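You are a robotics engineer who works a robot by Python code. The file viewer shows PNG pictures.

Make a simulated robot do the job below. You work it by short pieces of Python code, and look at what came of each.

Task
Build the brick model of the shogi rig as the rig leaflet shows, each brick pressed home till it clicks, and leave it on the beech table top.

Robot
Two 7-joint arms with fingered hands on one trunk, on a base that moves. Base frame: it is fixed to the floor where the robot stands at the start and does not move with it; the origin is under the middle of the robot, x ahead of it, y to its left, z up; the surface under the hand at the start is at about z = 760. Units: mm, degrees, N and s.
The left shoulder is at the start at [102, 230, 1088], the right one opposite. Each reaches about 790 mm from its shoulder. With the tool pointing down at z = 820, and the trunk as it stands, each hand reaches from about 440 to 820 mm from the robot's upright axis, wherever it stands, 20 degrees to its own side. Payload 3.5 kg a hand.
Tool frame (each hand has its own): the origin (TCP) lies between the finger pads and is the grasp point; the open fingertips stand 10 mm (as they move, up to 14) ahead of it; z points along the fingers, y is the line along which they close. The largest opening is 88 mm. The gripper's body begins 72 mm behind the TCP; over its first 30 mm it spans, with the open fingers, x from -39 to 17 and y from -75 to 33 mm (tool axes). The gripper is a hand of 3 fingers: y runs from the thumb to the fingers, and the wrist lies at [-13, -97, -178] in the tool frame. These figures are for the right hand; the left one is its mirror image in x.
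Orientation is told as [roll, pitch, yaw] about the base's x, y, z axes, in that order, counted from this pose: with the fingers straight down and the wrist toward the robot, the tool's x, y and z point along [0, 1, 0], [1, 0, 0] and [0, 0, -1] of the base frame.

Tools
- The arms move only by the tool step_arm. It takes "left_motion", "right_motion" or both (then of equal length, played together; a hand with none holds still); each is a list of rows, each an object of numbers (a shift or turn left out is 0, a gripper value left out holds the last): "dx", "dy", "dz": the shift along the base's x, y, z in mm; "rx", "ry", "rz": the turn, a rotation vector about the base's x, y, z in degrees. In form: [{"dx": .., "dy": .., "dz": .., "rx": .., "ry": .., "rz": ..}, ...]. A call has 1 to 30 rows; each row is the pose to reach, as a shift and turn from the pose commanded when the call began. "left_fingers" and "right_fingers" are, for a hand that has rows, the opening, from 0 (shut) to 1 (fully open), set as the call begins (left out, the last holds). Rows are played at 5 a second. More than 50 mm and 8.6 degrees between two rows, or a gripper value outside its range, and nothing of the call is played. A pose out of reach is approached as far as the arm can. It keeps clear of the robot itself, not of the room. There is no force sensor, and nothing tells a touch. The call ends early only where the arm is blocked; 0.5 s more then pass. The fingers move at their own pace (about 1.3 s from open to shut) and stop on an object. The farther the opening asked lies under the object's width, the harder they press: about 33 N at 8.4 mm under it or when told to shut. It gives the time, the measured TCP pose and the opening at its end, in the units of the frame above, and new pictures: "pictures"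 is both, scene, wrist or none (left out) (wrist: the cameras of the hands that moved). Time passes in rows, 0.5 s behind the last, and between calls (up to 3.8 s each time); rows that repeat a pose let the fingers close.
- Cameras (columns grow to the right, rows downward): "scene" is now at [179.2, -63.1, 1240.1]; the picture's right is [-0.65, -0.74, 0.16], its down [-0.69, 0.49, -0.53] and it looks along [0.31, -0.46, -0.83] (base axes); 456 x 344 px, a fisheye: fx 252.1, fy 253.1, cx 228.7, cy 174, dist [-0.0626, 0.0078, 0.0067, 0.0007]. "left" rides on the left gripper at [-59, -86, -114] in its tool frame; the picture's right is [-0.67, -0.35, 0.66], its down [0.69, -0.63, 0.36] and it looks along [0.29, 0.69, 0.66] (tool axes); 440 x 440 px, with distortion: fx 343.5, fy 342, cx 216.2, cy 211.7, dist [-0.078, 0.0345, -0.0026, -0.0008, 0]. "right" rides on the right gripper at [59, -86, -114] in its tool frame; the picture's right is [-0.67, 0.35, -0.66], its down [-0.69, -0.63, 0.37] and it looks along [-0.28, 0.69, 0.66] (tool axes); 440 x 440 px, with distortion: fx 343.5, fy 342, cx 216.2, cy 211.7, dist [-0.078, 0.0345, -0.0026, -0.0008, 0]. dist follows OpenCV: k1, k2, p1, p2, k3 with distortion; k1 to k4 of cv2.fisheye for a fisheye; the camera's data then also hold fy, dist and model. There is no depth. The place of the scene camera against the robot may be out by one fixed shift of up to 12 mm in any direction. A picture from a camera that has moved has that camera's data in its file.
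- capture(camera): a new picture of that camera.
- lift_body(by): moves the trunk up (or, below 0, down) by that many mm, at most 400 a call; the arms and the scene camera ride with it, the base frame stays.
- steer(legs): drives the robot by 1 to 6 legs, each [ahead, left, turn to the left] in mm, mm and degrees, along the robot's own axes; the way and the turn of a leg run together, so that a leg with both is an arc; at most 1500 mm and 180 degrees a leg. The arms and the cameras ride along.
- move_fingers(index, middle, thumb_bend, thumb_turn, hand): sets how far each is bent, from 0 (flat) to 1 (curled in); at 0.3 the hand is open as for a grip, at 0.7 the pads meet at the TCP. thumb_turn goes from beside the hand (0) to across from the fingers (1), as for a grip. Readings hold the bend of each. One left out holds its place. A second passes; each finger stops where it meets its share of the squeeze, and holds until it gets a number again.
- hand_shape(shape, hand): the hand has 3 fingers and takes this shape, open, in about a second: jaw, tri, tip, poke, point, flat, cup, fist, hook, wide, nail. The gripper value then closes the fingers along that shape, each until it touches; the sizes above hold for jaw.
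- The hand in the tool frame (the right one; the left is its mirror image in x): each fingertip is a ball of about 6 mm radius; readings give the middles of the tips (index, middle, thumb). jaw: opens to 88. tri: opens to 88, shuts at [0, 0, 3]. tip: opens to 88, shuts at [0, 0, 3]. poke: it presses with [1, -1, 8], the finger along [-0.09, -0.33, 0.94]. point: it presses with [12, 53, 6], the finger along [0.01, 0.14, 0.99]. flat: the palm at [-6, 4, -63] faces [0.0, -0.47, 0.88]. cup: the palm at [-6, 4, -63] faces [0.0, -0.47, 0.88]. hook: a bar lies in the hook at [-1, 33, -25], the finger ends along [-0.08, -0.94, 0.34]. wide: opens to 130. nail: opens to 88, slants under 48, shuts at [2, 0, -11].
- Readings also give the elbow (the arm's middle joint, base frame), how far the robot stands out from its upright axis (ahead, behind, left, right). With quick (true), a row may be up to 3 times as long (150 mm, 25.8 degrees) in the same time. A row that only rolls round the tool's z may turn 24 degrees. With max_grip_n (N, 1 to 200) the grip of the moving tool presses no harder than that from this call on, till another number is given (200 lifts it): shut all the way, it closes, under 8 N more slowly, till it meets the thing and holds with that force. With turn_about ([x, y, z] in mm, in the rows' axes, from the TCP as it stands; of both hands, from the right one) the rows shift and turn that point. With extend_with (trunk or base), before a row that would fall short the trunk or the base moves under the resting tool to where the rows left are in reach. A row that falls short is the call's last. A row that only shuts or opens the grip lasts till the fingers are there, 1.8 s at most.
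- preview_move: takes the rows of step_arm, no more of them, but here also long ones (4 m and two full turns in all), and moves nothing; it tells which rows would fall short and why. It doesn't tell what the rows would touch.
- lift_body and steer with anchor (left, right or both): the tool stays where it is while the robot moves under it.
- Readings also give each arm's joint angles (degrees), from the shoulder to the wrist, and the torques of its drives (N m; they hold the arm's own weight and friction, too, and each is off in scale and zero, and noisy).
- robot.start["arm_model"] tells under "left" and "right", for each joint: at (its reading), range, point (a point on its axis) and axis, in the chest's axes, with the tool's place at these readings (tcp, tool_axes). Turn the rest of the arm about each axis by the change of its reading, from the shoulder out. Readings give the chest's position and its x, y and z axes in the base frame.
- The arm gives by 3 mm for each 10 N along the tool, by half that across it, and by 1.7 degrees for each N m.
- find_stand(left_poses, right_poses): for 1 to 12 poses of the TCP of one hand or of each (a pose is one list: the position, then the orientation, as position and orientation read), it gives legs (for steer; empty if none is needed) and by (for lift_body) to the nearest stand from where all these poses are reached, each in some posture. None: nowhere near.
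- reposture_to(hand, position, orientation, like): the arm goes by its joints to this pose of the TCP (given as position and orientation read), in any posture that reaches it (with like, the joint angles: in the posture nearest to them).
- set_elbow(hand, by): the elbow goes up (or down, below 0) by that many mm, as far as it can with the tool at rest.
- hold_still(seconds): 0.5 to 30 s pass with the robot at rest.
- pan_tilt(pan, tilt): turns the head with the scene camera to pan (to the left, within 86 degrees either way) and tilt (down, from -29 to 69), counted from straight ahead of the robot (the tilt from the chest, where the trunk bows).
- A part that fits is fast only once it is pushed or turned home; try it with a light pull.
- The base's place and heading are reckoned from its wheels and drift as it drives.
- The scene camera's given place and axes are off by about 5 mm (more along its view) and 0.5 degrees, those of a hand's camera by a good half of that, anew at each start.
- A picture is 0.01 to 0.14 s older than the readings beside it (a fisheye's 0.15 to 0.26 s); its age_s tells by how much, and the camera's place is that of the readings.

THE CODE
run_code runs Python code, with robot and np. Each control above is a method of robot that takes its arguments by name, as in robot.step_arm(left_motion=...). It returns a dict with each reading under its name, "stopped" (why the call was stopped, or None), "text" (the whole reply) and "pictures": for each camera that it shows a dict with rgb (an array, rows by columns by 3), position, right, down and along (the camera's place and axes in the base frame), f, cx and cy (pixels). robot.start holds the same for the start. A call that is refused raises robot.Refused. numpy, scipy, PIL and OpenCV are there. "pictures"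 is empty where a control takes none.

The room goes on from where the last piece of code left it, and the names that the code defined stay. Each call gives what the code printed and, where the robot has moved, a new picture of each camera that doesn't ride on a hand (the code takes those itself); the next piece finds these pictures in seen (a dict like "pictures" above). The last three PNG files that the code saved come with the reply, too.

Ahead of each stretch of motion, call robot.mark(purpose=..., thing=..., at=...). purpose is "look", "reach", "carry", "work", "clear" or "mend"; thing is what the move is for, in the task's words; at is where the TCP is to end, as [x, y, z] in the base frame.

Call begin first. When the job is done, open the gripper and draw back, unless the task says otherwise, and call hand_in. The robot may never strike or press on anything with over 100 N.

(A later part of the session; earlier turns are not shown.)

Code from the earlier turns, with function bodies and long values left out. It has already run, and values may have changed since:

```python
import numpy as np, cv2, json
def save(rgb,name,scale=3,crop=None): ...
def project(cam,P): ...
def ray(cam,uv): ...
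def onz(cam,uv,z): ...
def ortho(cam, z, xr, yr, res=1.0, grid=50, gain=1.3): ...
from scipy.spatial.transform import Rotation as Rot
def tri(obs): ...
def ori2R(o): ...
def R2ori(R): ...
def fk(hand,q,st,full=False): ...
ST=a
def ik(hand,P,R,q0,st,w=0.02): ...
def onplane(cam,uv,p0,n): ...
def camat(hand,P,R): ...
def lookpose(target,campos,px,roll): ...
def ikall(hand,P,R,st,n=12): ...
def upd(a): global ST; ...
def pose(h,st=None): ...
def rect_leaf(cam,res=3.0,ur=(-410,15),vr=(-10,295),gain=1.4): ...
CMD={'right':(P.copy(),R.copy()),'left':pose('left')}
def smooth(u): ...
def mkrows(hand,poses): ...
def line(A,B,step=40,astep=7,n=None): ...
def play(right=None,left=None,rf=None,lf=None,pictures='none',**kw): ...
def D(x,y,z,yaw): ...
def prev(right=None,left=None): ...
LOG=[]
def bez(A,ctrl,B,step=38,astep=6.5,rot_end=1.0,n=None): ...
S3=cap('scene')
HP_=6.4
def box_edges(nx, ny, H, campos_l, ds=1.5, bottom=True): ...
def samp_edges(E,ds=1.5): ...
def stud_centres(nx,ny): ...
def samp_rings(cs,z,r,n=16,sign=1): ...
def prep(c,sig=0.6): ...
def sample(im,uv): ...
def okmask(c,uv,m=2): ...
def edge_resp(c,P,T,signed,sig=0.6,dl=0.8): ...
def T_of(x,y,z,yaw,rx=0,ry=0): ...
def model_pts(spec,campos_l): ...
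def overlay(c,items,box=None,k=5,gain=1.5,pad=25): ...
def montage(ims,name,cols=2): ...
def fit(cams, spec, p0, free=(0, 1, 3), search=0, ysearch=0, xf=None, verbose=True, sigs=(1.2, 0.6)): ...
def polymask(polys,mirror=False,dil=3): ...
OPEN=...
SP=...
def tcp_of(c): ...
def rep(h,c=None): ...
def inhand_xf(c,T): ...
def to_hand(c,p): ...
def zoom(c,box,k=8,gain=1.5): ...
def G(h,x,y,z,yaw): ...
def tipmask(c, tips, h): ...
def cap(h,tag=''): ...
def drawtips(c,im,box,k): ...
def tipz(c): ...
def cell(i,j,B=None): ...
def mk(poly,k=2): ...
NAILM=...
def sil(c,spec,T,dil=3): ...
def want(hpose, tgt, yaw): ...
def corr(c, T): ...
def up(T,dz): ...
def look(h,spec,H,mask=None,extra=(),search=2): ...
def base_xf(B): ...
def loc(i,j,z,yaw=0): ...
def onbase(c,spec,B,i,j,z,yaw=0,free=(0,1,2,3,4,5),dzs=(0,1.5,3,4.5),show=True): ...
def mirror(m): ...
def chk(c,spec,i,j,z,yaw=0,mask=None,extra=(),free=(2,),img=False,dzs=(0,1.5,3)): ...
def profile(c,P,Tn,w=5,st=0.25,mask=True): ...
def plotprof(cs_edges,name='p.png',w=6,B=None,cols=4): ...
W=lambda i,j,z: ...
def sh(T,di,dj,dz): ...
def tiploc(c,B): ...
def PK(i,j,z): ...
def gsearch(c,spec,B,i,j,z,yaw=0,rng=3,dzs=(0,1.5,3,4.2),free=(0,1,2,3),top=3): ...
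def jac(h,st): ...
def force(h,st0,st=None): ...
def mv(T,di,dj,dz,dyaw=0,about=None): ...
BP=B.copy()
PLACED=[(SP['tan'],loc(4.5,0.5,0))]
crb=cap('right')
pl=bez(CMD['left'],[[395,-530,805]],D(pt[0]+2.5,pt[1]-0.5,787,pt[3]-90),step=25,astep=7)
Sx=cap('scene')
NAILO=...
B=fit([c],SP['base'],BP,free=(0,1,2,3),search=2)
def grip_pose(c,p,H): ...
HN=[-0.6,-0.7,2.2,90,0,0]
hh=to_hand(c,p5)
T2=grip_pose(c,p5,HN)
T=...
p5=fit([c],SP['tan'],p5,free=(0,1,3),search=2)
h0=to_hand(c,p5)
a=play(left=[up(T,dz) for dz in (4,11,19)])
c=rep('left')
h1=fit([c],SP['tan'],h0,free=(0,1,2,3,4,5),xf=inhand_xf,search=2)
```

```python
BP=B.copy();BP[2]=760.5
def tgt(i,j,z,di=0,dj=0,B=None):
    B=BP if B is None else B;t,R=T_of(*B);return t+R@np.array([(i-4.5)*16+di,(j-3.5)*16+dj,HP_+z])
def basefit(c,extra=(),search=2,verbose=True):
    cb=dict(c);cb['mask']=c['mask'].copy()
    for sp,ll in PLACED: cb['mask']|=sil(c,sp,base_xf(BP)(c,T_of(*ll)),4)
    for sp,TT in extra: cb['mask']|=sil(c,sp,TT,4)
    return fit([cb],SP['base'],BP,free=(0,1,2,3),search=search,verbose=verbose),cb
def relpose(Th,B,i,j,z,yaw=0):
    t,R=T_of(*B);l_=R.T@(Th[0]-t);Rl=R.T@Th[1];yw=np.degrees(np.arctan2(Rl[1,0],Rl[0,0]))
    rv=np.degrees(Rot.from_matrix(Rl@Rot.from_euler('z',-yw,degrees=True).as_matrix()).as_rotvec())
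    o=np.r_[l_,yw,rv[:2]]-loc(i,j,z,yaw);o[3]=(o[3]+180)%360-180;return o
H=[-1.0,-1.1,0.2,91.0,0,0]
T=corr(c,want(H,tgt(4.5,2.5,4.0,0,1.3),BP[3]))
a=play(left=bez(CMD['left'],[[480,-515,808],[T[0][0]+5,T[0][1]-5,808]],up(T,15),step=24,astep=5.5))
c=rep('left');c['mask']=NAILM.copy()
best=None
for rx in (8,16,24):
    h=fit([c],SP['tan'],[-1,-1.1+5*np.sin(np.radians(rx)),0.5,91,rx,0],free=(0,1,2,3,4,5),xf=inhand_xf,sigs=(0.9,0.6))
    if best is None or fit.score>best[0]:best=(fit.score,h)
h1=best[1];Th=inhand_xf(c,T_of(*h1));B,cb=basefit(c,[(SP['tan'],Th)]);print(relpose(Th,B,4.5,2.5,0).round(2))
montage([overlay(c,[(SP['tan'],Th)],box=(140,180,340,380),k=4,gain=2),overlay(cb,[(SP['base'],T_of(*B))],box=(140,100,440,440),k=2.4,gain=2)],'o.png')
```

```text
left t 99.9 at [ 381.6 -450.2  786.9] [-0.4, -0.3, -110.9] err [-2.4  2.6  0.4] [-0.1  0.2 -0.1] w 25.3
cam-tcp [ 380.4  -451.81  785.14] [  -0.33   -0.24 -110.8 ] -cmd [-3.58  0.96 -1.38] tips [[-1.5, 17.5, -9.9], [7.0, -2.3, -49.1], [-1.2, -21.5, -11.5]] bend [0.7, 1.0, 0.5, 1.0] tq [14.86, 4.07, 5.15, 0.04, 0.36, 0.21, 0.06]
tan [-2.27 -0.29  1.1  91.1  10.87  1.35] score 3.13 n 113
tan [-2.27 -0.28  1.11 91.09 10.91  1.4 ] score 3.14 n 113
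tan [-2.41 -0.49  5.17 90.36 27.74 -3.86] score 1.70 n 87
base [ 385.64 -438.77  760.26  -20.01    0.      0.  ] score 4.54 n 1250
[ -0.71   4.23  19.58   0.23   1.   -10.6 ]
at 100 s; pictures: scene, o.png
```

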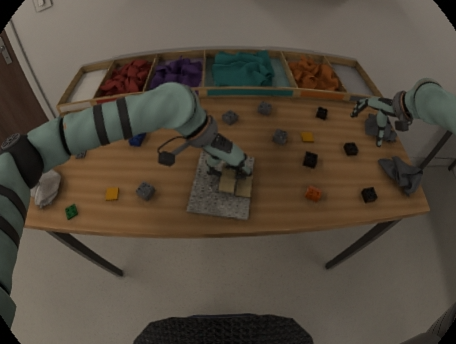

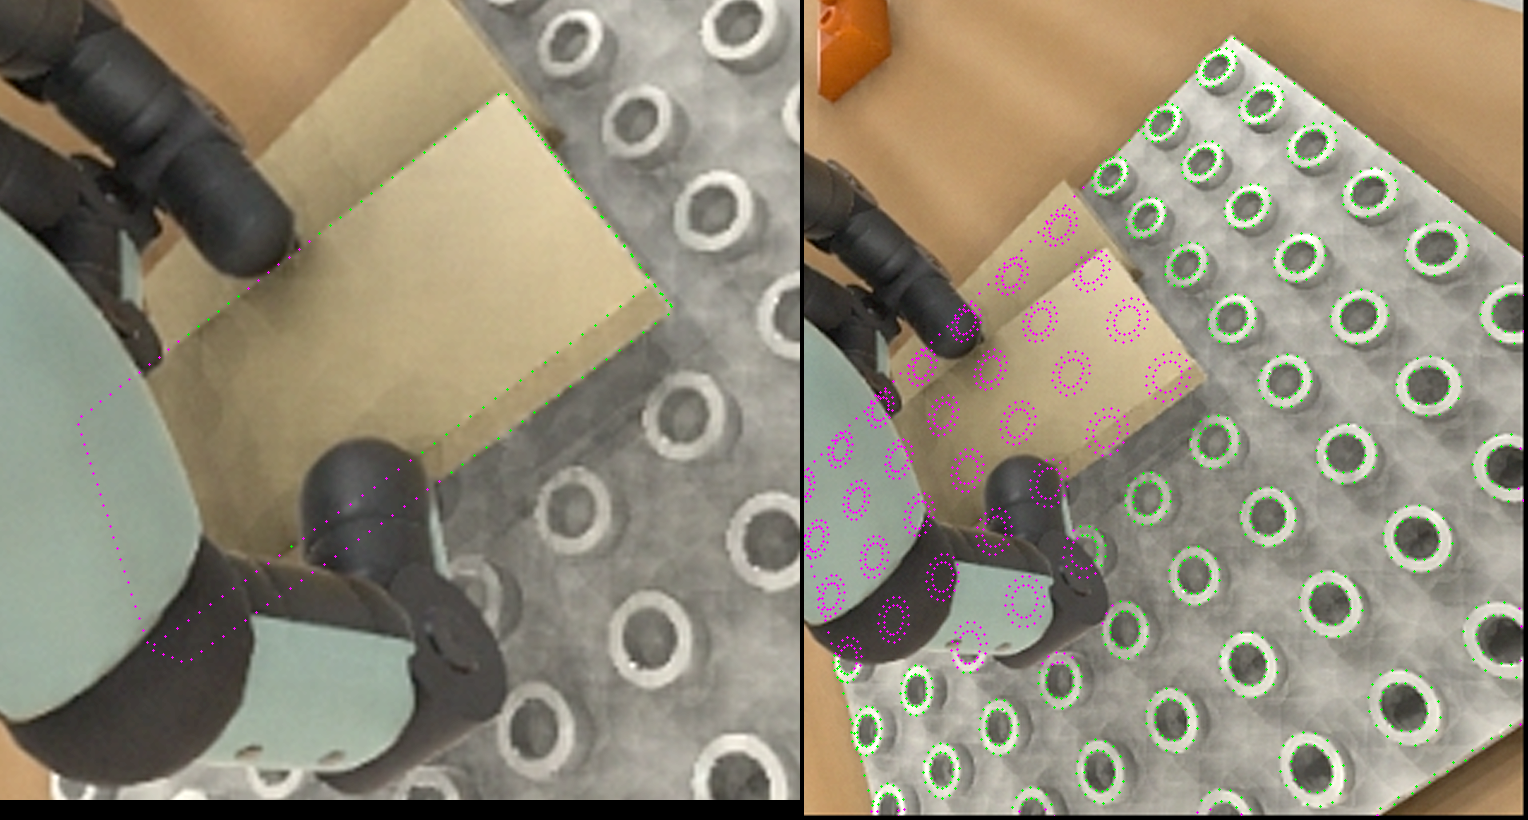

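```python
BP=B.copy();T=CMD['left']
a=play(left=[mv(T,1.2,-2,-4),mv(T,1.65,-3,-8),mv(T,1.65,-3,-11.5,-0.2),mv(T,1.65,-3,-14,-0.2),mv(T,1.65,-3,-15.6,-0.2)])
def meas(h,spec,i,j,z,mask,yaw=0,dzs=(3,4,5),guess=(0,0,0,0),free=(0,1,3,4,5),rng=2.5,box=None):
    global BP
    c=rep(h)
    if mask is not None:c['mask']=mask.copy()
    B,cb=basefit(c,[(spec,base_xf(BP)(c,T_of(*loc(i,j,z+4,yaw))))]);BP=B.copy();res=[]
    n0=np.array(loc(i,j,z,yaw))
    for dz in dzs:
        p=fit([c],spec,n0+[guess[0],guess[1],dz,0,guess[2],guess[3]],free=free,xf=base_xf(B),verbose=False,search=rng,sigs=(0.9,0.6));res.append((fit.score,p));print('  ',(p-n0).round(2),'%.2f'%fit.score)
    p=res[len(res)//2][1]
    montage([overlay(c,[(spec,base_xf(B)(c,T_of(*p)))],box=box,k=5,gain=2,pad=35)],'o.png')
    return c,p-n0
c,o=meas('left',SP['tan'],4.5,2.5,0,NAILM,guess=(0,1,0,-1));print(tiploc(c,BP))
```

```text
left t 101.4 at [ 382.3 -452.4  772.2] [-0.4, -0.2, -110.9] err [-2.2  3.7  1.3] [0.  0.2 0.1] w 23.3
cam-tcp [ 382.23 -456.27  771.44] [  -0.32   -0.3  -110.65] -cmd [-2.26 -0.12  0.52] tips [[-2.3, 14.1, -12.4], [7.0, -2.3, -49.1], [-0.7, -20.4, -11.4]] bend [0.72, 1.0, 0.5, 1.0] tq [14.79, 4.1, 5.35, -0.21, 0.46, 0.22, 0.01]
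base [ 386.   -442.    760.84  -20.03    0.      0.  ] score 4.55 n 1165
   [ 0.84  0.05  3.    2.21 -1.79 -4.07] 1.46
   [ 0.58  0.97  4.    2.37 -1.44 -3.6 ] 1.47
   [ 0.34  1.81  5.    2.22 -0.39 -3.72] 1.49
[[ -1.  -28.7  16.7]
 [  8.6 -12.2  53.2]
 [  0.9   5.8  15.5]]
at 102 s; pictures: scene, o.png
```

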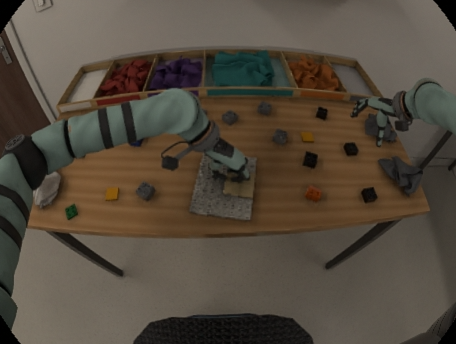

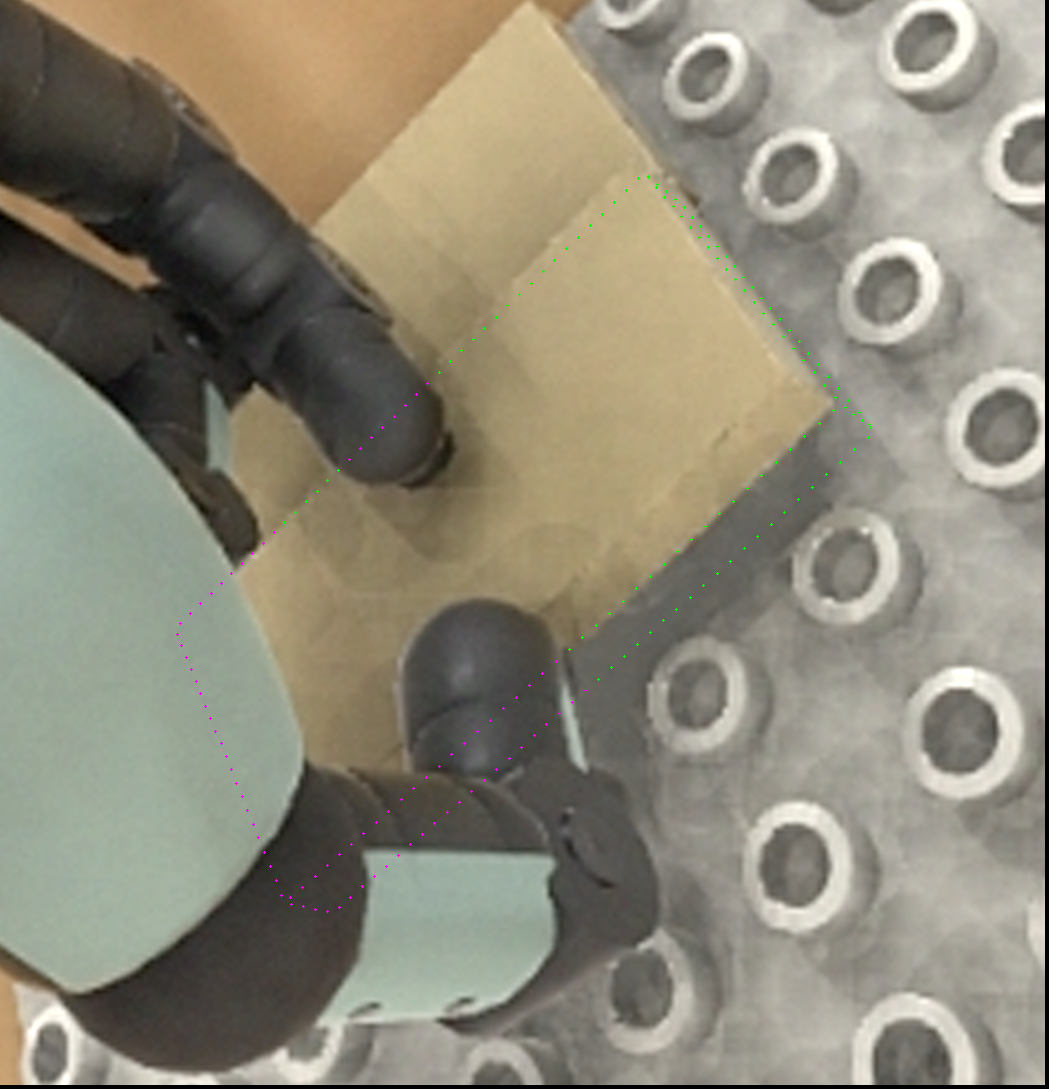

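```python
T=CMD['left']
robot.mark(purpose="work",thing="second tan tile (step 2)",at=[*cell(4.5,2.5)[:2],781])
a=play(left=[up(T,1),up(T,4),up(T,12),up(T,21)],lf=42/88,max_grip_n=200)
a=upd(robot.hand_shape(shape='poke',hand='left'))
POKEM=mk([[0,380],[100,320],[200,290],[250,320],[370,415],[410,428],[445,480],[475,490],[498,530],[490,565],[462,590],[452,650],[400,700],[350,700],[140,610],[0,800]])
c,o=meas('left',SP['tan'],4.5,2.5,0,POKEM,guess=(0,-1,0,0),dzs=(3,4,5),rng=3);print(tiploc(c,BP)[0])
```

```text
left t 103.5 at [ 381.4 -454.3  793.3] [-0.4, -0.2, -110.9] err [-3.1  1.8  1.4] [0.  0.2 0.1] w 45.0
cam-tcp [ 380.64 -454.37  791.13] [  -0.41   -0.23 -110.69] -cmd [-3.86  1.78 -0.79] tips [[-1.0, 3.7, 4.1], [7.7, -3.1, -36.4], [-11.5, 1.6, -31.1]] bend [0.68, 0.91, 1.0, 0.9] tq [14.85, 4.13, 5.36, -0.24, 0.33, 0.26, 0.03]
base [ 387.35 -440.91  759.95  -17.59    0.      0.  ] score 3.80 n 1380
   [-0.1  -1.53  3.    4.87  4.08 -8.76] 0.86
   [-0.19 -1.97  4.    4.49 -0.05 -9.3 ] 0.86
   [-0.64  2.3   5.    4.98 -0.3  -8.37] 0.89
[ -3.6 -18.5  20.7]
at 105 s; pictures: scene, o.png
```

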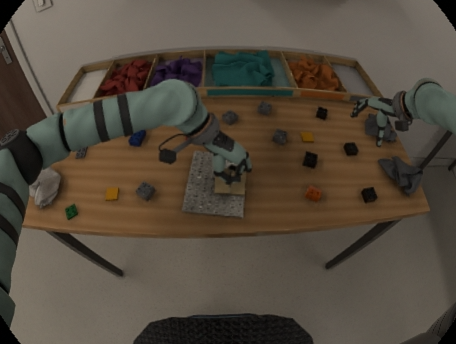

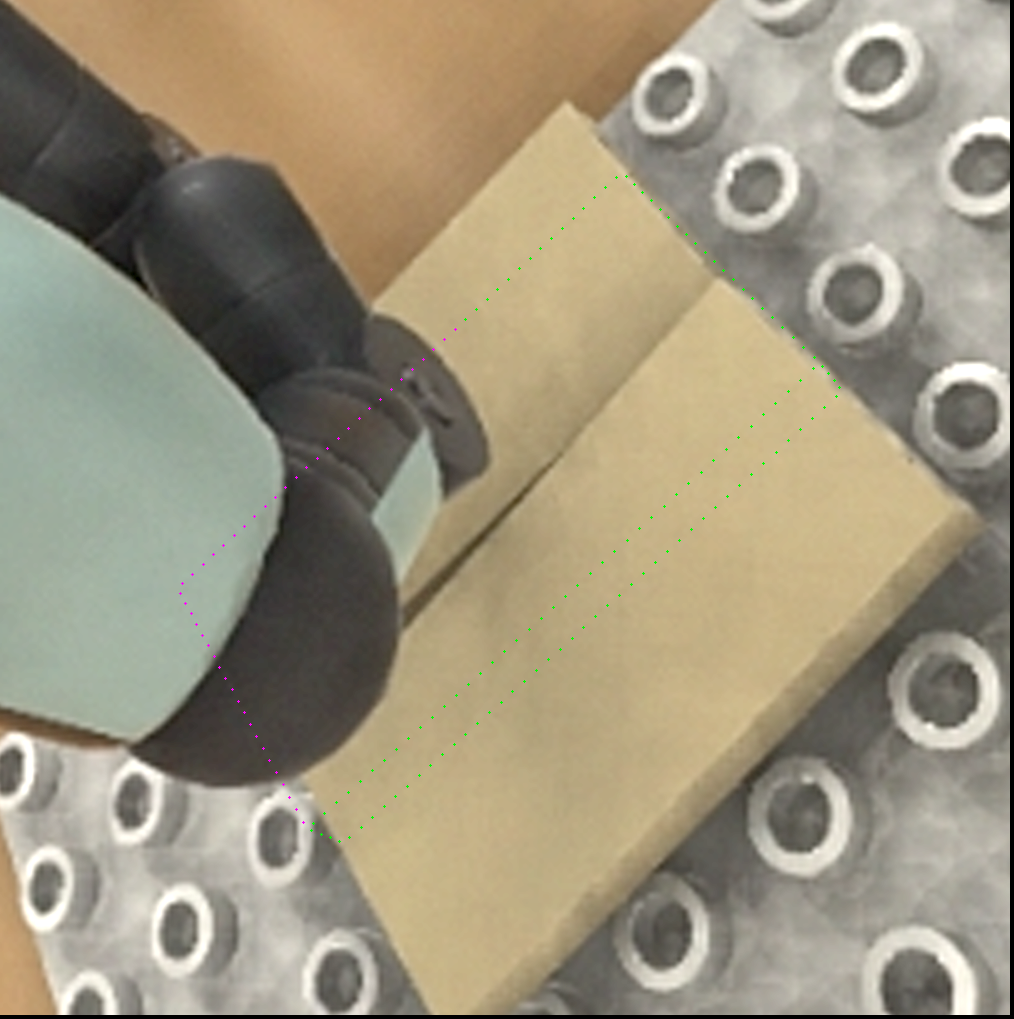

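```python
def basefit(c,extra=(),search=2,verbose=True,alias=False,ysearch=0):
    def masked(B):
        cb=dict(c);cb['mask']=c['mask'].copy()
        for sp,ll in PLACED: cb['mask']|=sil(c,sp,base_xf(B)(c,T_of(*ll)),4)
        for sp,TT in extra: cb['mask']|=sil(c,sp,TT if isinstance(TT,tuple) else base_xf(B)(c,T_of(*TT)),4)
        return cb
    B=fit([masked(BP)],SP['base'],BP,free=(0,1,2,3),search=search,ysearch=ysearch,verbose=False);sc=fit.score
    if alias or sc<3.9:
        res=[];Rb=T_of(*B)[1]
        for di in(-1,0,1):
            for dj in(-1,0,1):
                Bq=B.copy();Bq[:3]+=Rb@[16*di,16*dj,0];Bq=fit([masked(Bq)],SP['base'],Bq,free=(0,1,2,3),verbose=False,sigs=(0.6,));res.append((fit.score,Bq,(di,dj)))
        res.sort(key=lambda r:-r[0]);sc,B=res[0][:2];print('alias',[(r[2],round(r[0],2)) for r in res[:3]])
    if verbose:print('base',B[:4].round(2),'%.2f'%sc)
    return B,masked(B)
B,cb=basefit(c,[(SP['tan'],loc(4.5,2.5,4))],alias=True);BP=B.copy()
p=gsearch(c,SP['tan'],B,4.5,2.5,0,dzs=(2,3,4,5),free=(0,1,2,3,4,5));onbase(c,SP['tan'],B,4.5,0.5,0,free=(2,),dzs=(0,))
montage([overlay(c,[(SP['tan'],base_xf(B)(c,T_of(*p)))],k=4,gain=2),overlay(cb,[(SP['base'],T_of(*B))],box=(120,100,440,440),k=2.6,gain=2)],'o.png')
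```

```text
alias [((0, 1), np.float64(4.59)), ((-1, 1), np.float64(3.85)), ((0, 0), np.float64(3.78))]
base [ 392.18 -425.65  759.97  -17.59] 4.59
  dz 2 [-2.32  2.15  2.    4.96  0.    0.  ] 2.57
  dz 3 [-2.25  2.66  3.    4.95  0.    0.  ] 2.74
  dz 4 [-2.58  3.18  4.    4.94  0.    0.  ] 2.86
  dz 5 [-2.89  3.67  5.    4.87  0.    0.  ] 2.75
tan off [-2.28  2.63  3.13  5.74 -0.53 -2.17] 2.96
tan off nominal [di,dj,dz,yaw,rx,ry] [0.  0.  0.2 0.  0.  0. ] score 1.92
at 105 s; pictures: o.png
```

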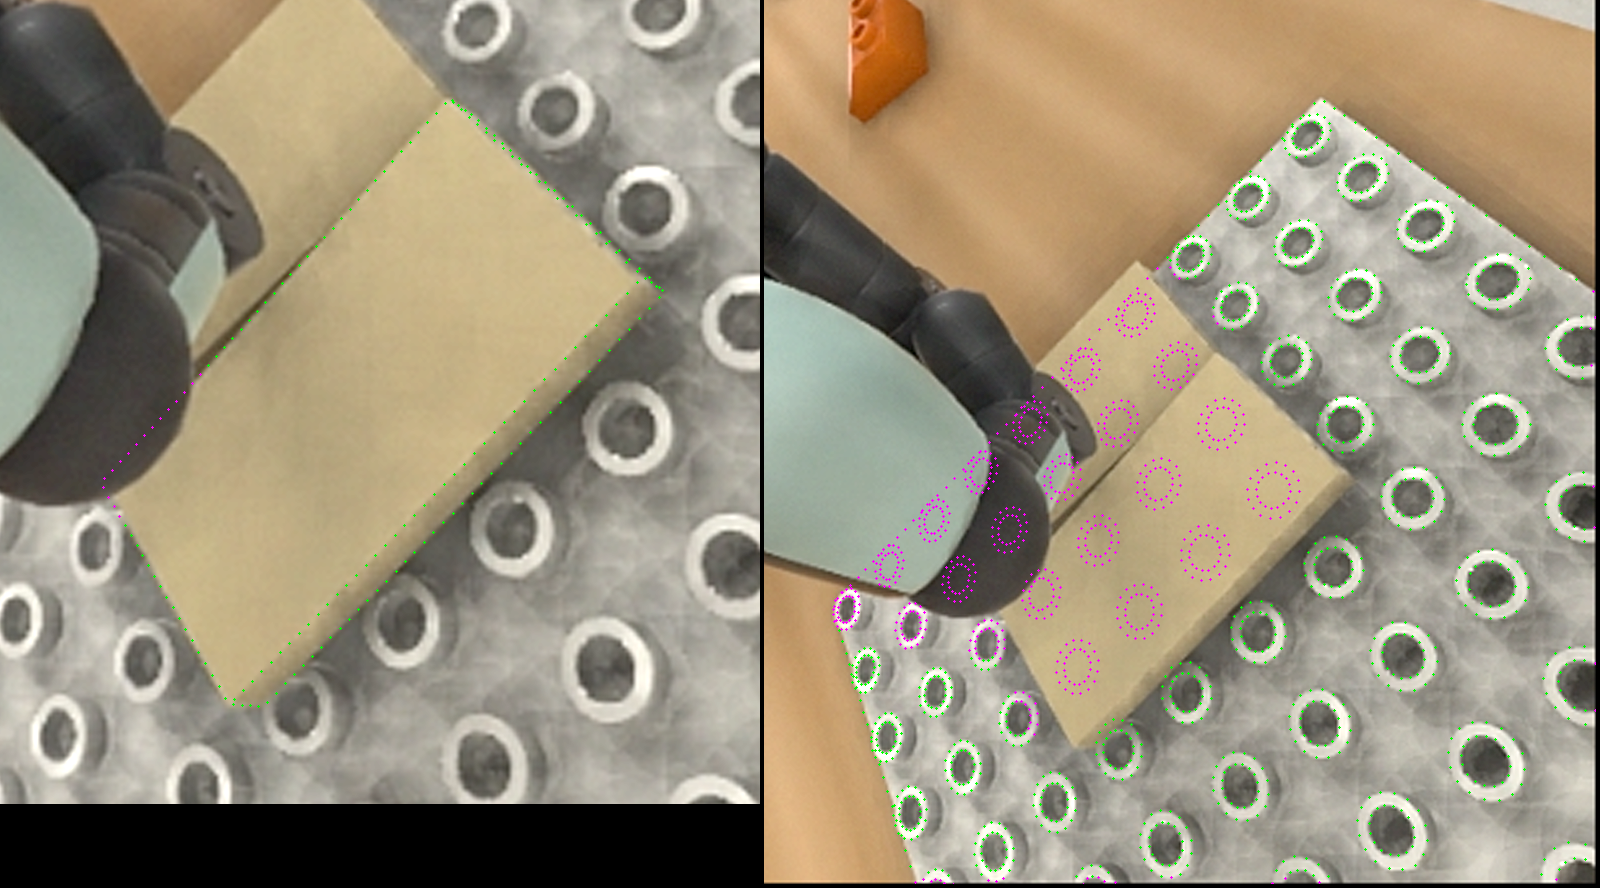

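```python
def poker(h,c,yaw):
    # returns f(i,j,z): command putting the poking ball's middle at base-local (i,j), its underside z over the plate top
    P,R=tcp_of(c);off=c['cmd'][0]-P;Rq=ori2R([0,0,BP[3]+yaw]);tip=np.array([-1.6 if h=='left' else 1.6,2.0,9.2]);B=BP.copy()
    def f(i,j,z):
        t,Rb=T_of(*B);return (t+Rb@np.array([i,j,HP_+z])-Rq@tip+off,Rq)
    return f
K=poker('left',c,-90)
robot.mark(purpose="mend",thing="second tan tile (step 2)",at=list(K(14,3,5.5)[0]))
a=play(left=[K(4,-6,18),K(14,9,17),K(15,12,11),K(15,12,5.6),K(15,9,5.3),K(15,6.5,5.3),K(15,4.3,5.3),K(15,2.8,5.3)])
POKEM=mk([[0,380],[100,320],[200,290],[250,320],[370,415],[410,440],[455,490],[492,535],[492,560],[472,572],[472,600],[450,612],[425,655],[420,700],[385,735],[340,738],[290,705],[140,610],[0,800]])
c,o=meas('left',SP['tan'],4.5,2.5,0,POKEM,guess=(-2,0,0,0),dzs=(4,),rng=3,free=(0,1,3));print(tiploc(c,BP)[0])
```

```text
left t 107.3 at [ 412.4 -426.6  781.7] [-0.2, -0.2, -107.8] err [-0.9  1.3  0. ] [-0.1  0.3 -0.2] w 0.0
cam-tcp [ 410.69 -427.93  781.81] [-1.0000e-02 -1.0000e-02 -1.0756e+02] -cmd [-2.62 -0.07  0.15] tips [[-2.0, 0.5, 3.2], [6.8, -3.2, -39.9], [-5.2, -1.7, -35.3]] bend [0.71, 0.93, 1.0, 1.0] tq [15.03, 4.15, 5.22, -0.01, 0.35, 0.31, 0.04]
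base [ 392.38 -426.3   761.01  -17.58] 4.63
   [-2.34  0.72  4.   -0.35  0.    0.  ] 2.60
[16.   3.5 11.2]
at 107 s; pictures: scene, o.png
```

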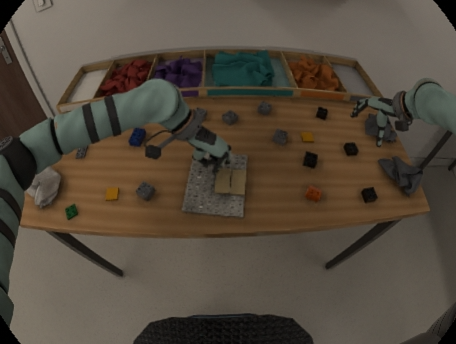

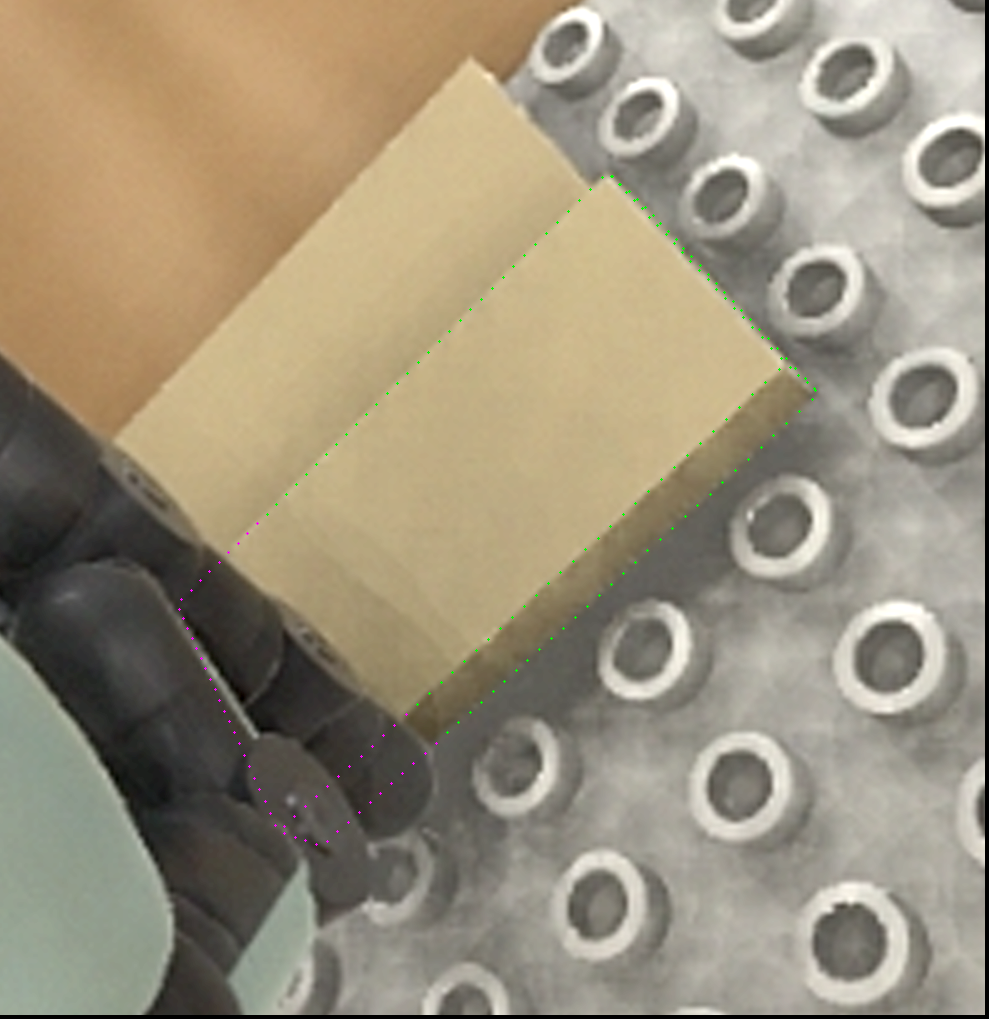

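```python
K=poker('left',c,-90)
a=play(left=[K(14,4.5,8),K(6,2,17),K(-20,-8,19),K(-42,-16,16),K(-44,-16,9),K(-44,-16,5.3),K(-42,-16,5.3),K(-40.5,-16,5.3),K(-39.5,-16,5.3)])
c,o=meas('left',SP['tan'],4.5,2.5,0,POKEM,guess=(-1,0.5,0,0),dzs=(4,),rng=3,free=(0,1,3));print(tiploc(c,BP)[0])
```

```text
left t 109.2 at [ 353.  -427.2  783.9] [-0.2, -0.2, -107.8] err [-1.6  0.9  2.1] [-0.1  0.3 -0.2] w 0.0
cam-tcp [ 352.94 -427.79  782.81] [  -0.16   -0.11 -107.68] -cmd [-1.7   0.34  1.05] tips [[-2.0, 0.5, 3.2], [6.8, -3.2, -39.9], [-5.2, -1.7, -35.3]] bend [0.71, 0.93, 1.0, 1.0] tq [14.12, 3.69, 5.27, -0.23, 0.29, 0.27, 0.05]
base [ 393.36 -426.16  760.85  -17.67] 4.26
   [-1.99  0.63  4.   -0.4   0.    0.  ] 1.87
[-40.  -14.3  12.4]
at 109 s; pictures: scene, o.png
```

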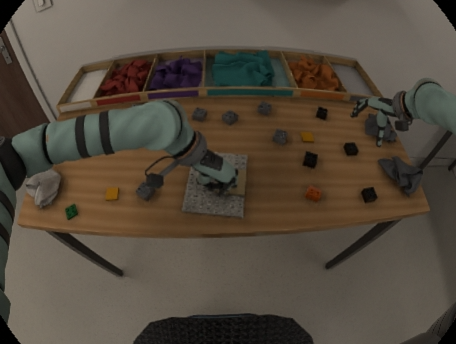

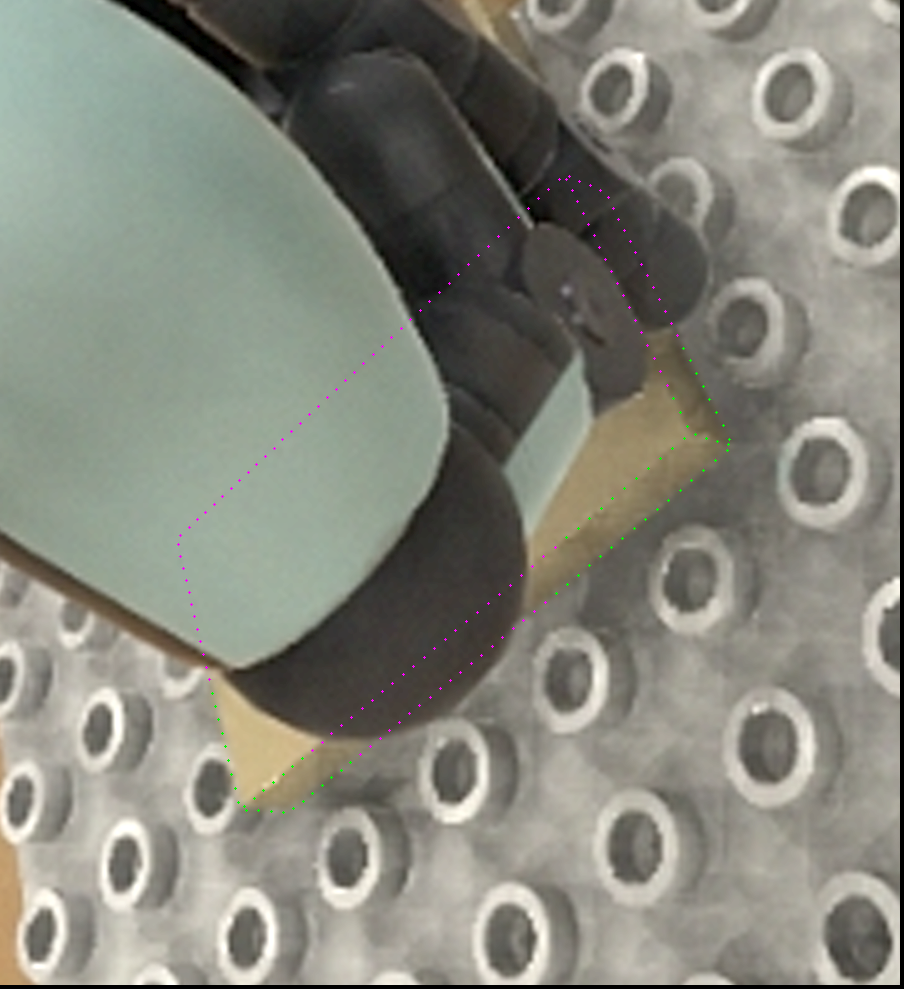

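```python
T=CMD['left']
a=play(left=[mv(T,0.9,-0.4,0),mv(T,1.8,-0.8,0)])
c,o=meas('left',SP['tan'],4.5,2.5,0,POKEM,guess=(-0.5,0.5,0,0),dzs=(4,),rng=2,free=(0,1,3));print(tiploc(c,BP)[0])
```

```text
left t 109.6 at [ 354.1 -427.7  782.6] [-0.2, -0.2, -107.8] err [-2.   1.7  0.8] [-0.1  0.3 -0.2] w 0.0
cam-tcp [ 353.56 -430.3   780.8 ] [-1.0000e-01 -0.0000e+00 -1.0766e+02] -cmd [-2.55 -0.86 -0.96] tips [[-2.0, 0.5, 3.2], [6.8, -3.2, -39.9], [-5.2, -1.7, -35.3]] bend [0.71, 0.93, 1.0, 1.0] tq [13.78, 4.22, 5.33, 0.17, 0.28, 0.36, 0.07]
base [ 392.88 -427.59  759.46  -17.69] 4.28
   [-1.09  0.37  4.   -0.07  0.    0.  ] 1.90
[-38.6 -15.   11.7]
at 110 s; pictures: scene, o.png
```

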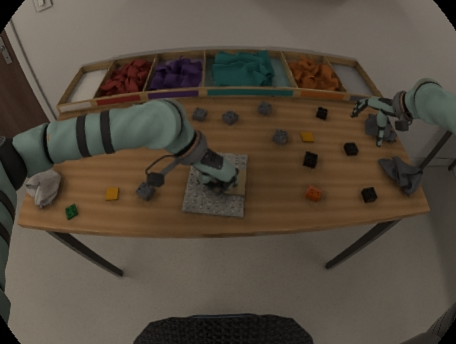

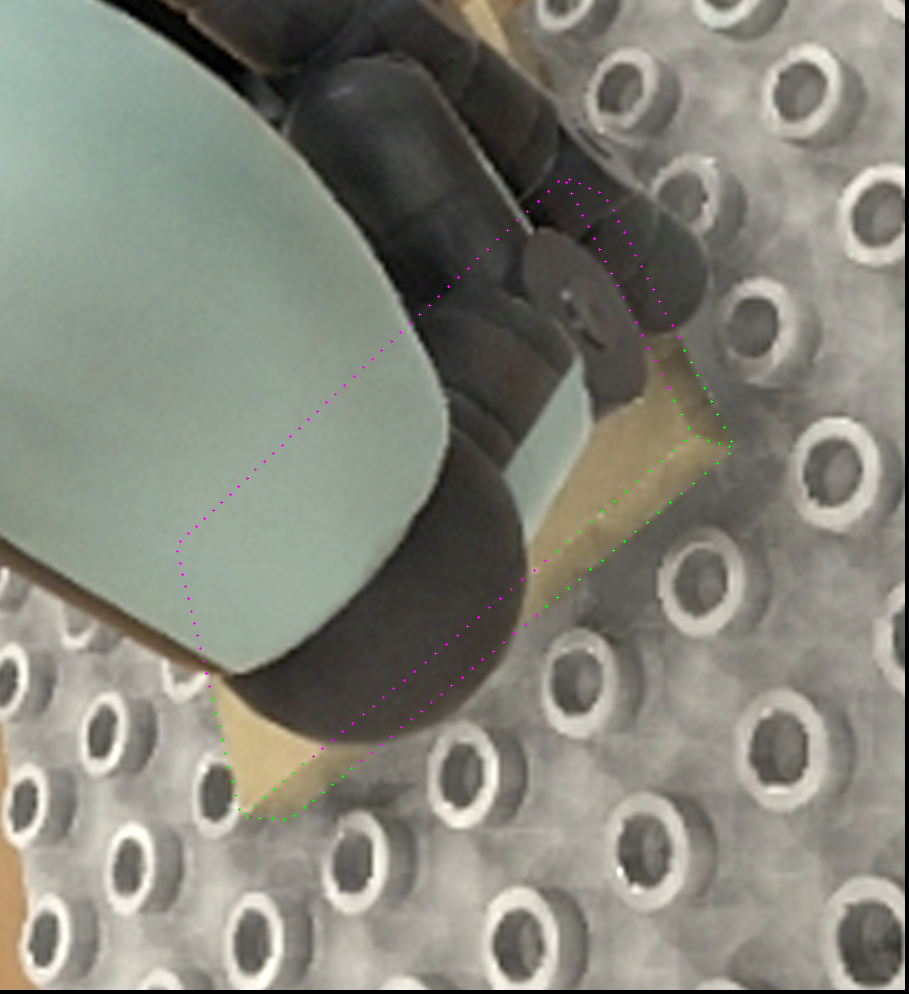

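```python
T=CMD['left']
a=play(left=[mv(T,1.1,-0.2,0),mv(T,1.1,-0.2,0),mv(T,-1,0,3),mv(T,4,0,13),mv(T,25,-1,15),mv(T,38,-2,12)])
c,o=meas('left',SP['tan'],4.5,2.5,0,POKEM,guess=(0,0.3,0,0),dzs=(3.5,4,4.5),rng=2,free=(0,1,3));print(tiploc(c,BP)[0]);st0=ST
```

```text
left t 111.2 at [ 391.1 -442.7  795.8] [-0.3, -0.1, -107.8] err [-0.6  0.2  2. ] [-0.   0.3 -0.2] w 0.0
cam-tcp [ 389.09 -443.39  794.47] [  -0.22   -0.13 -107.69] -cmd [-2.62 -0.5   0.71] tips [[-2.0, 0.5, 3.2], [6.8, -3.2, -39.9], [-5.2, -1.7, -35.3]] bend [0.71, 0.93, 1.0, 1.0] tq [14.57, 4.53, 5.16, -0.12, 0.37, 0.33, 0.05]
base [ 391.72 -426.28  761.02  -17.6 ] 4.62
   [ 0.16 -0.47  3.5  -0.04  0.    0.  ] 2.01
   [ 0.08 -0.22  4.   -0.19  0.    0.  ] 1.98
   [-0.04  0.04  4.5  -0.22  0.    0.  ] 1.96
[  0.7 -17.6  23.9]
at 111 s; pictures: scene, o.png
```

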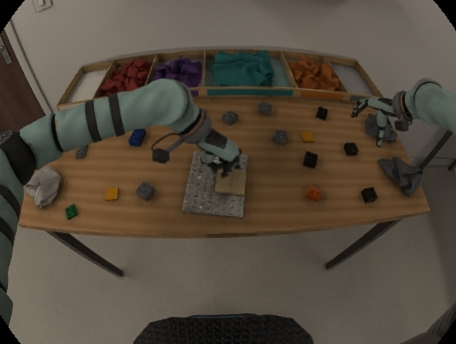

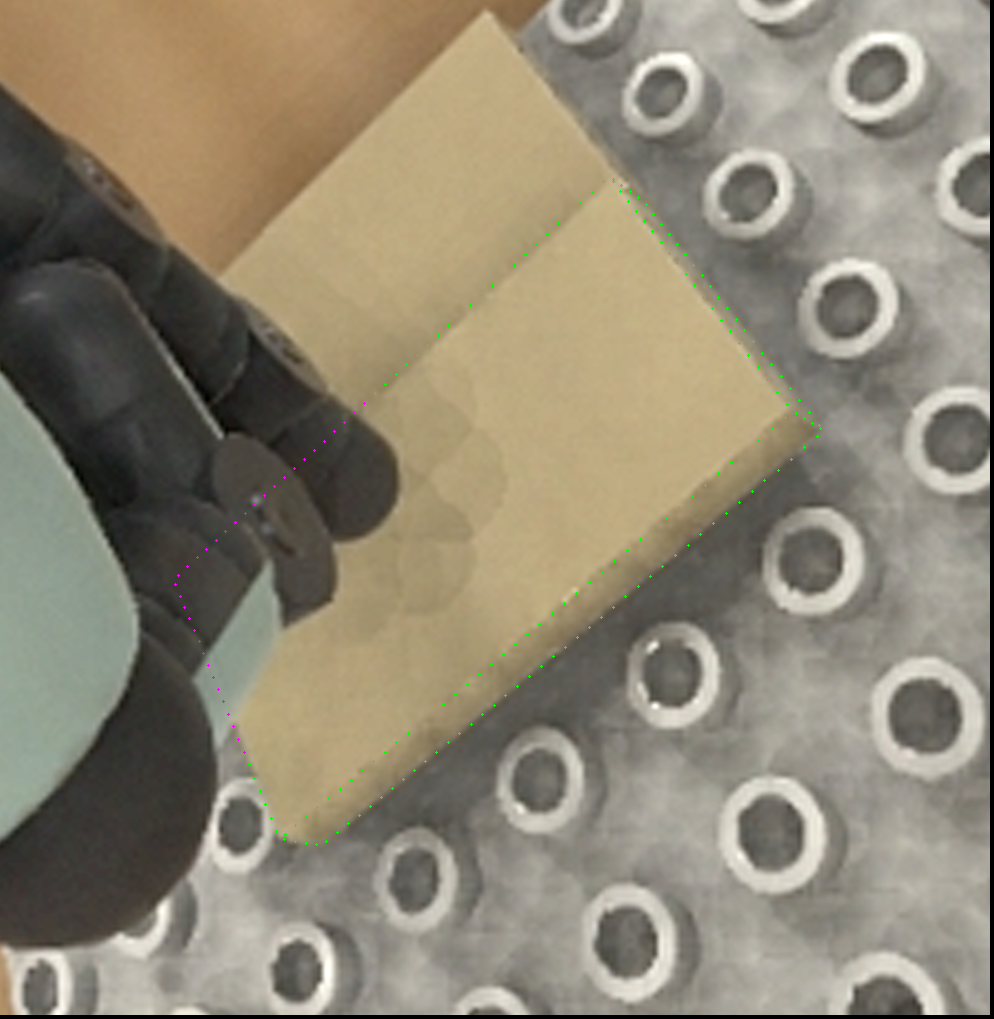

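```python
K=poker('left',c,-90)
robot.mark(purpose="work",thing="second tan tile (step 2)",at=list(K(0,-18,6.4)[0]))
a=play(left=[K(0,-17,12),K(0,-17,9),K(0,-18,5),K(0,-19.5,0),K(0,-20.5,-6),K(0,-21,-11),K(0,-21,-12.5)])
c=rep('left');print('F',force('left',st0));c['mask']=POKEM.copy();B,cb=basefit(c,[(SP['tan'],loc(4.5,2.5,2))]);print(tiploc(c,B)[0]);onbase(c,SP['tan'],B,4.5,2.5,0,free=(2,4,5))
robot.mark(purpose="clear",thing="second tan tile (step 2)",at=list(K(0,-18,25)[0]))
a=play(left=[K(0,-20,-3),K(0,-18.5,6),K(0,-18,14),K(0,-18,25)])
c=rep('left');c['mask']=POKEM.copy();B,cb=basefit(c,[(SP['tan'],loc(4.5,2.5,2))]);BP=B.copy();p=onbase(c,SP['tan'],B,4.5,2.5,0,free=(2,4,5))
montage([overlay(c,[(SP['tan'],base_xf(B)(c,T_of(*loc(4.5,2.5,0))))],k=5,gain=2,pad=40)],'o.png')
```

```text
left t 113.1 at [ 389.5 -447.   779.6] [0.0, -0.5, -107.7] err [-0.6 -2.6 16.2] [-0.5  0.2 -0.1] w 0.0
cam-tcp [ 388.22 -447.67  778.25] [ 1.0000e-02 -5.5000e-01 -1.0755e+02] -cmd [-1.9  -3.29 14.84] tips [[-3.2, -6.0, -0.3], [6.8, -3.2, -39.9], [-4.6, -3.4, -34.6]] bend [0.74, 0.93, 1.0, 1.0] tq [0.34, 3.38, -8.98, -1.91, -1.51, -3.1, -0.15]
F [ -3.3   4.2 -33.1]
base [ 392.42 -426.04  760.51  -17.61] 4.68
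[ -0.7 -15.9  11.6]
tan off nominal [di,dj,dz,yaw,rx,ry] [ 0.    0.   -0.36  0.    0.34  0.03] score 2.54
left t 114.4 at [ 389.5 -439.9  803.2] [-0.1, -0.1, -107.7] err [-1.5  1.6  2.3] [-0.1  0.1 -0.1] w 0.0
cam-tcp [ 388.71 -441.33  800.77] [  -0.15   -0.14 -107.64] -cmd [-2.31  0.19 -0.15] tips [[-2.9, -1.3, 1.6], [6.8, -3.2, -39.9], [-4.9, -2.5, -35.1]] bend [0.71, 0.93, 1.0, 1.0] tq [14.54, 4.65, 5.58, -0.17, 0.46, 0.19, -0.03]
base [ 392.3  -427.37  759.97  -17.62] 4.85
tan off nominal [di,dj,dz,yaw,rx,ry] [ 0.    0.   -0.42  0.    0.7  -0.01] score 2.97
at 114 s; pictures: scene, o.png
```

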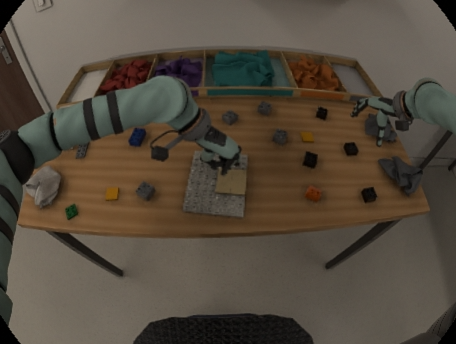

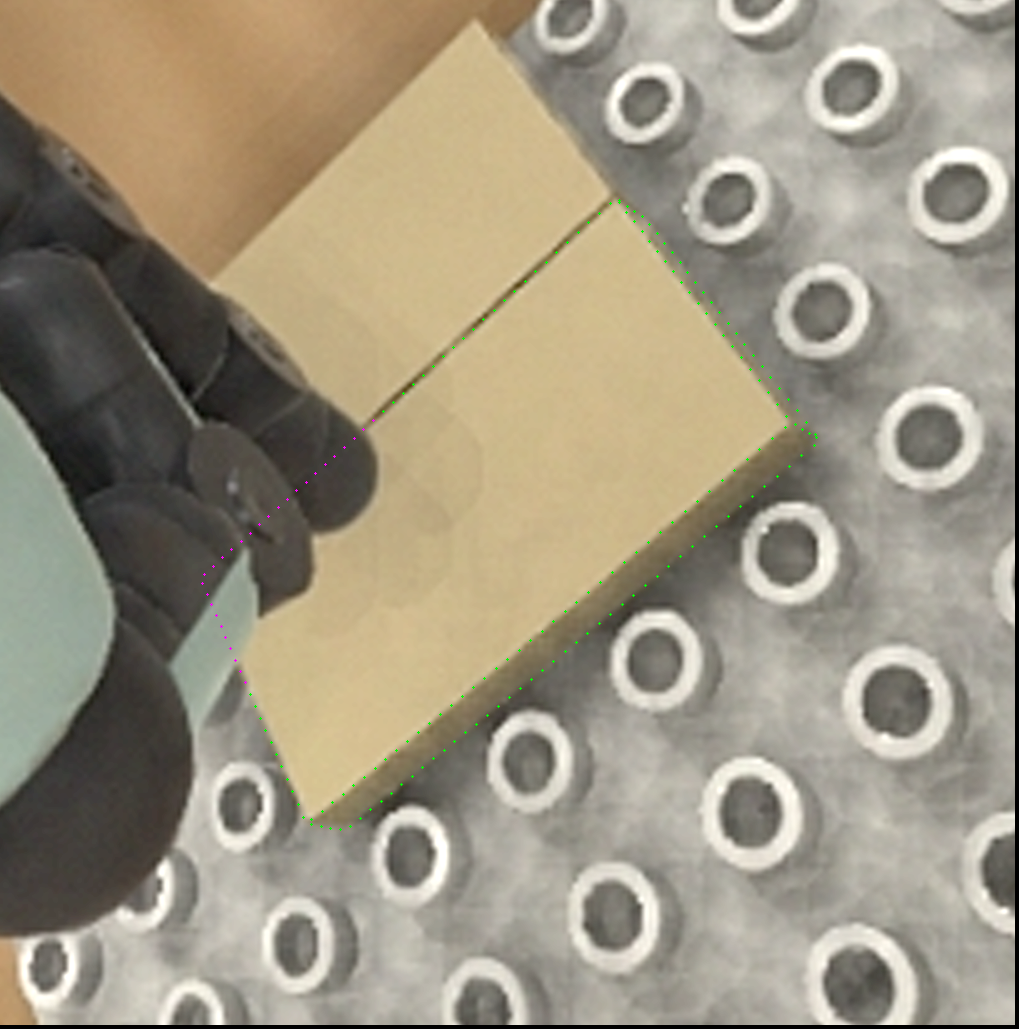

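```python
PLACED.append((SP['tan'],loc(4.5,2.5,0)))
crb['mask']=polymask(OPEN)
def find(c,spec,x,y,z=760.5,rng=8,period=90):
    best=None
    for yw in np.arange(0,period,15):
        p=fit([c],spec,[x,y,z,yw],free=(0,1,3),search=rng,ysearch=4,verbose=False,sigs=(0.9,0.6))
        if best is None or fit.score>best[0]:best=(fit.score,p)
    print(spec['name'],best[1][:4].round(1),'%.2f'%best[0]);return best[1]
PT={}
PT['k2']=find(crb,SP['b22'],426,-799);PT['k3']=find(crb,SP['b22'],563,-768);PT['y2']=find(crb,SP['t22'],480,-686)
montage([overlay(crb,[(SP['b22'],T_of(*PT['k2'])),(SP['b22'],T_of(*PT['k3'])),(SP['t22'],T_of(*PT['y2']))],k=4,gain=2)],'o.png')
```

```text
2x2 [ 418.2 -798.3  760.5   -4.3] 3.30
2x2 [ 561.5 -772.2  760.5   55.1] 3.13
tile [ 481.8 -687.5  760.5  -10.2] 3.22
at 114 s; pictures: o.png
```

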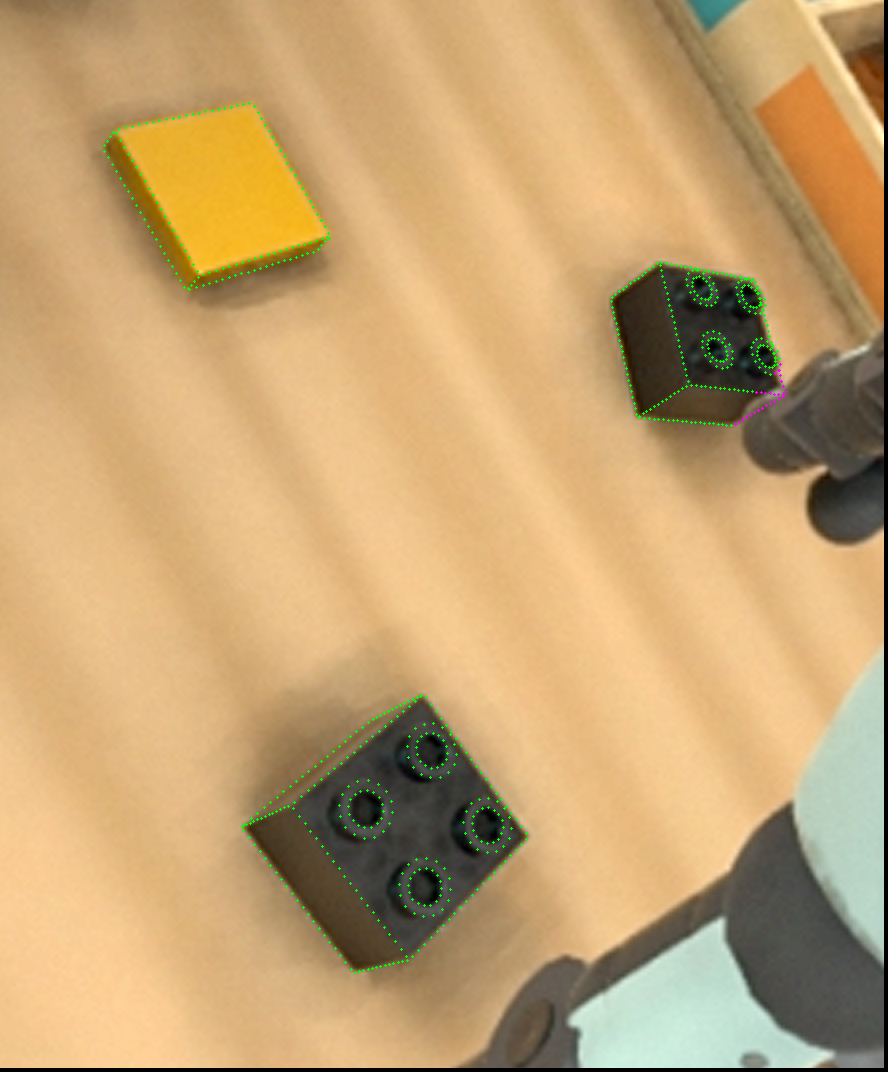

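```python
p=PT['k2']
pl=bez(CMD['left'],[[400,-400,880],[400,-150,880]],D(385,-75,850,-71),step=42)
pr=bez(CMD['right'],[[p[0],p[1],850]],D(p[0],p[1],806,p[3]),n=len(pl))
robot.mark(purpose="reach",thing="black brick (step 3)",at=[p[0],p[1],777])
a=play(right=pr,left=pl,rf=48/88)
cg=cap('left');cg['mask']=POKEM.copy()
c=rep('right');p=fit([c],SP['b22'],p,free=(0,1,2,3),search=3);print(to_hand(c,p).round(2))
box=(80,150,330,400)
montage([drawtips(c,overlay(c,[(SP['b22'],T_of(*p))],box=box,k=4,gain=2),box,4),zoom(cg,(0,0,440,440),2,1.8)],'o.png')
```

```text
right t 117.7 at [ 417.9 -796.7  806.9] [0.1, 0.2, -4.3] err [-0.3  1.6  0.9] [ 0.1  0.2 -0. ] w 47.3
left t 117.7 at [382.6 -73.2 851.9] [0.0, 0.1, -71.2] err [-2.4  1.8  1.9] [ 0.1  0.  -0.2] w 0.0
cam-tcp [ 416.96 -797.17  806.46] [ 0.32  0.08 -4.28] -cmd [-1.28  1.18  0.46] tips [[4.8, 30.6, 2.6], [-9.2, 30.4, 2.5], [-0.1, -30.9, 3.2]] bend [0.49, 0.48, 0.49, 1.0] tq [9.12, 6.71, 5.62, -0.62, 0.05, 0.34, 0.0]
2x2 [ 418.79 -799.79  758.33   -4.46    0.      0.  ] score 3.45 n 257
[  2.09  -2.74 -48.12  -0.18  -0.32  -0.08]
at 118 s; pictures: scene, o.png
```

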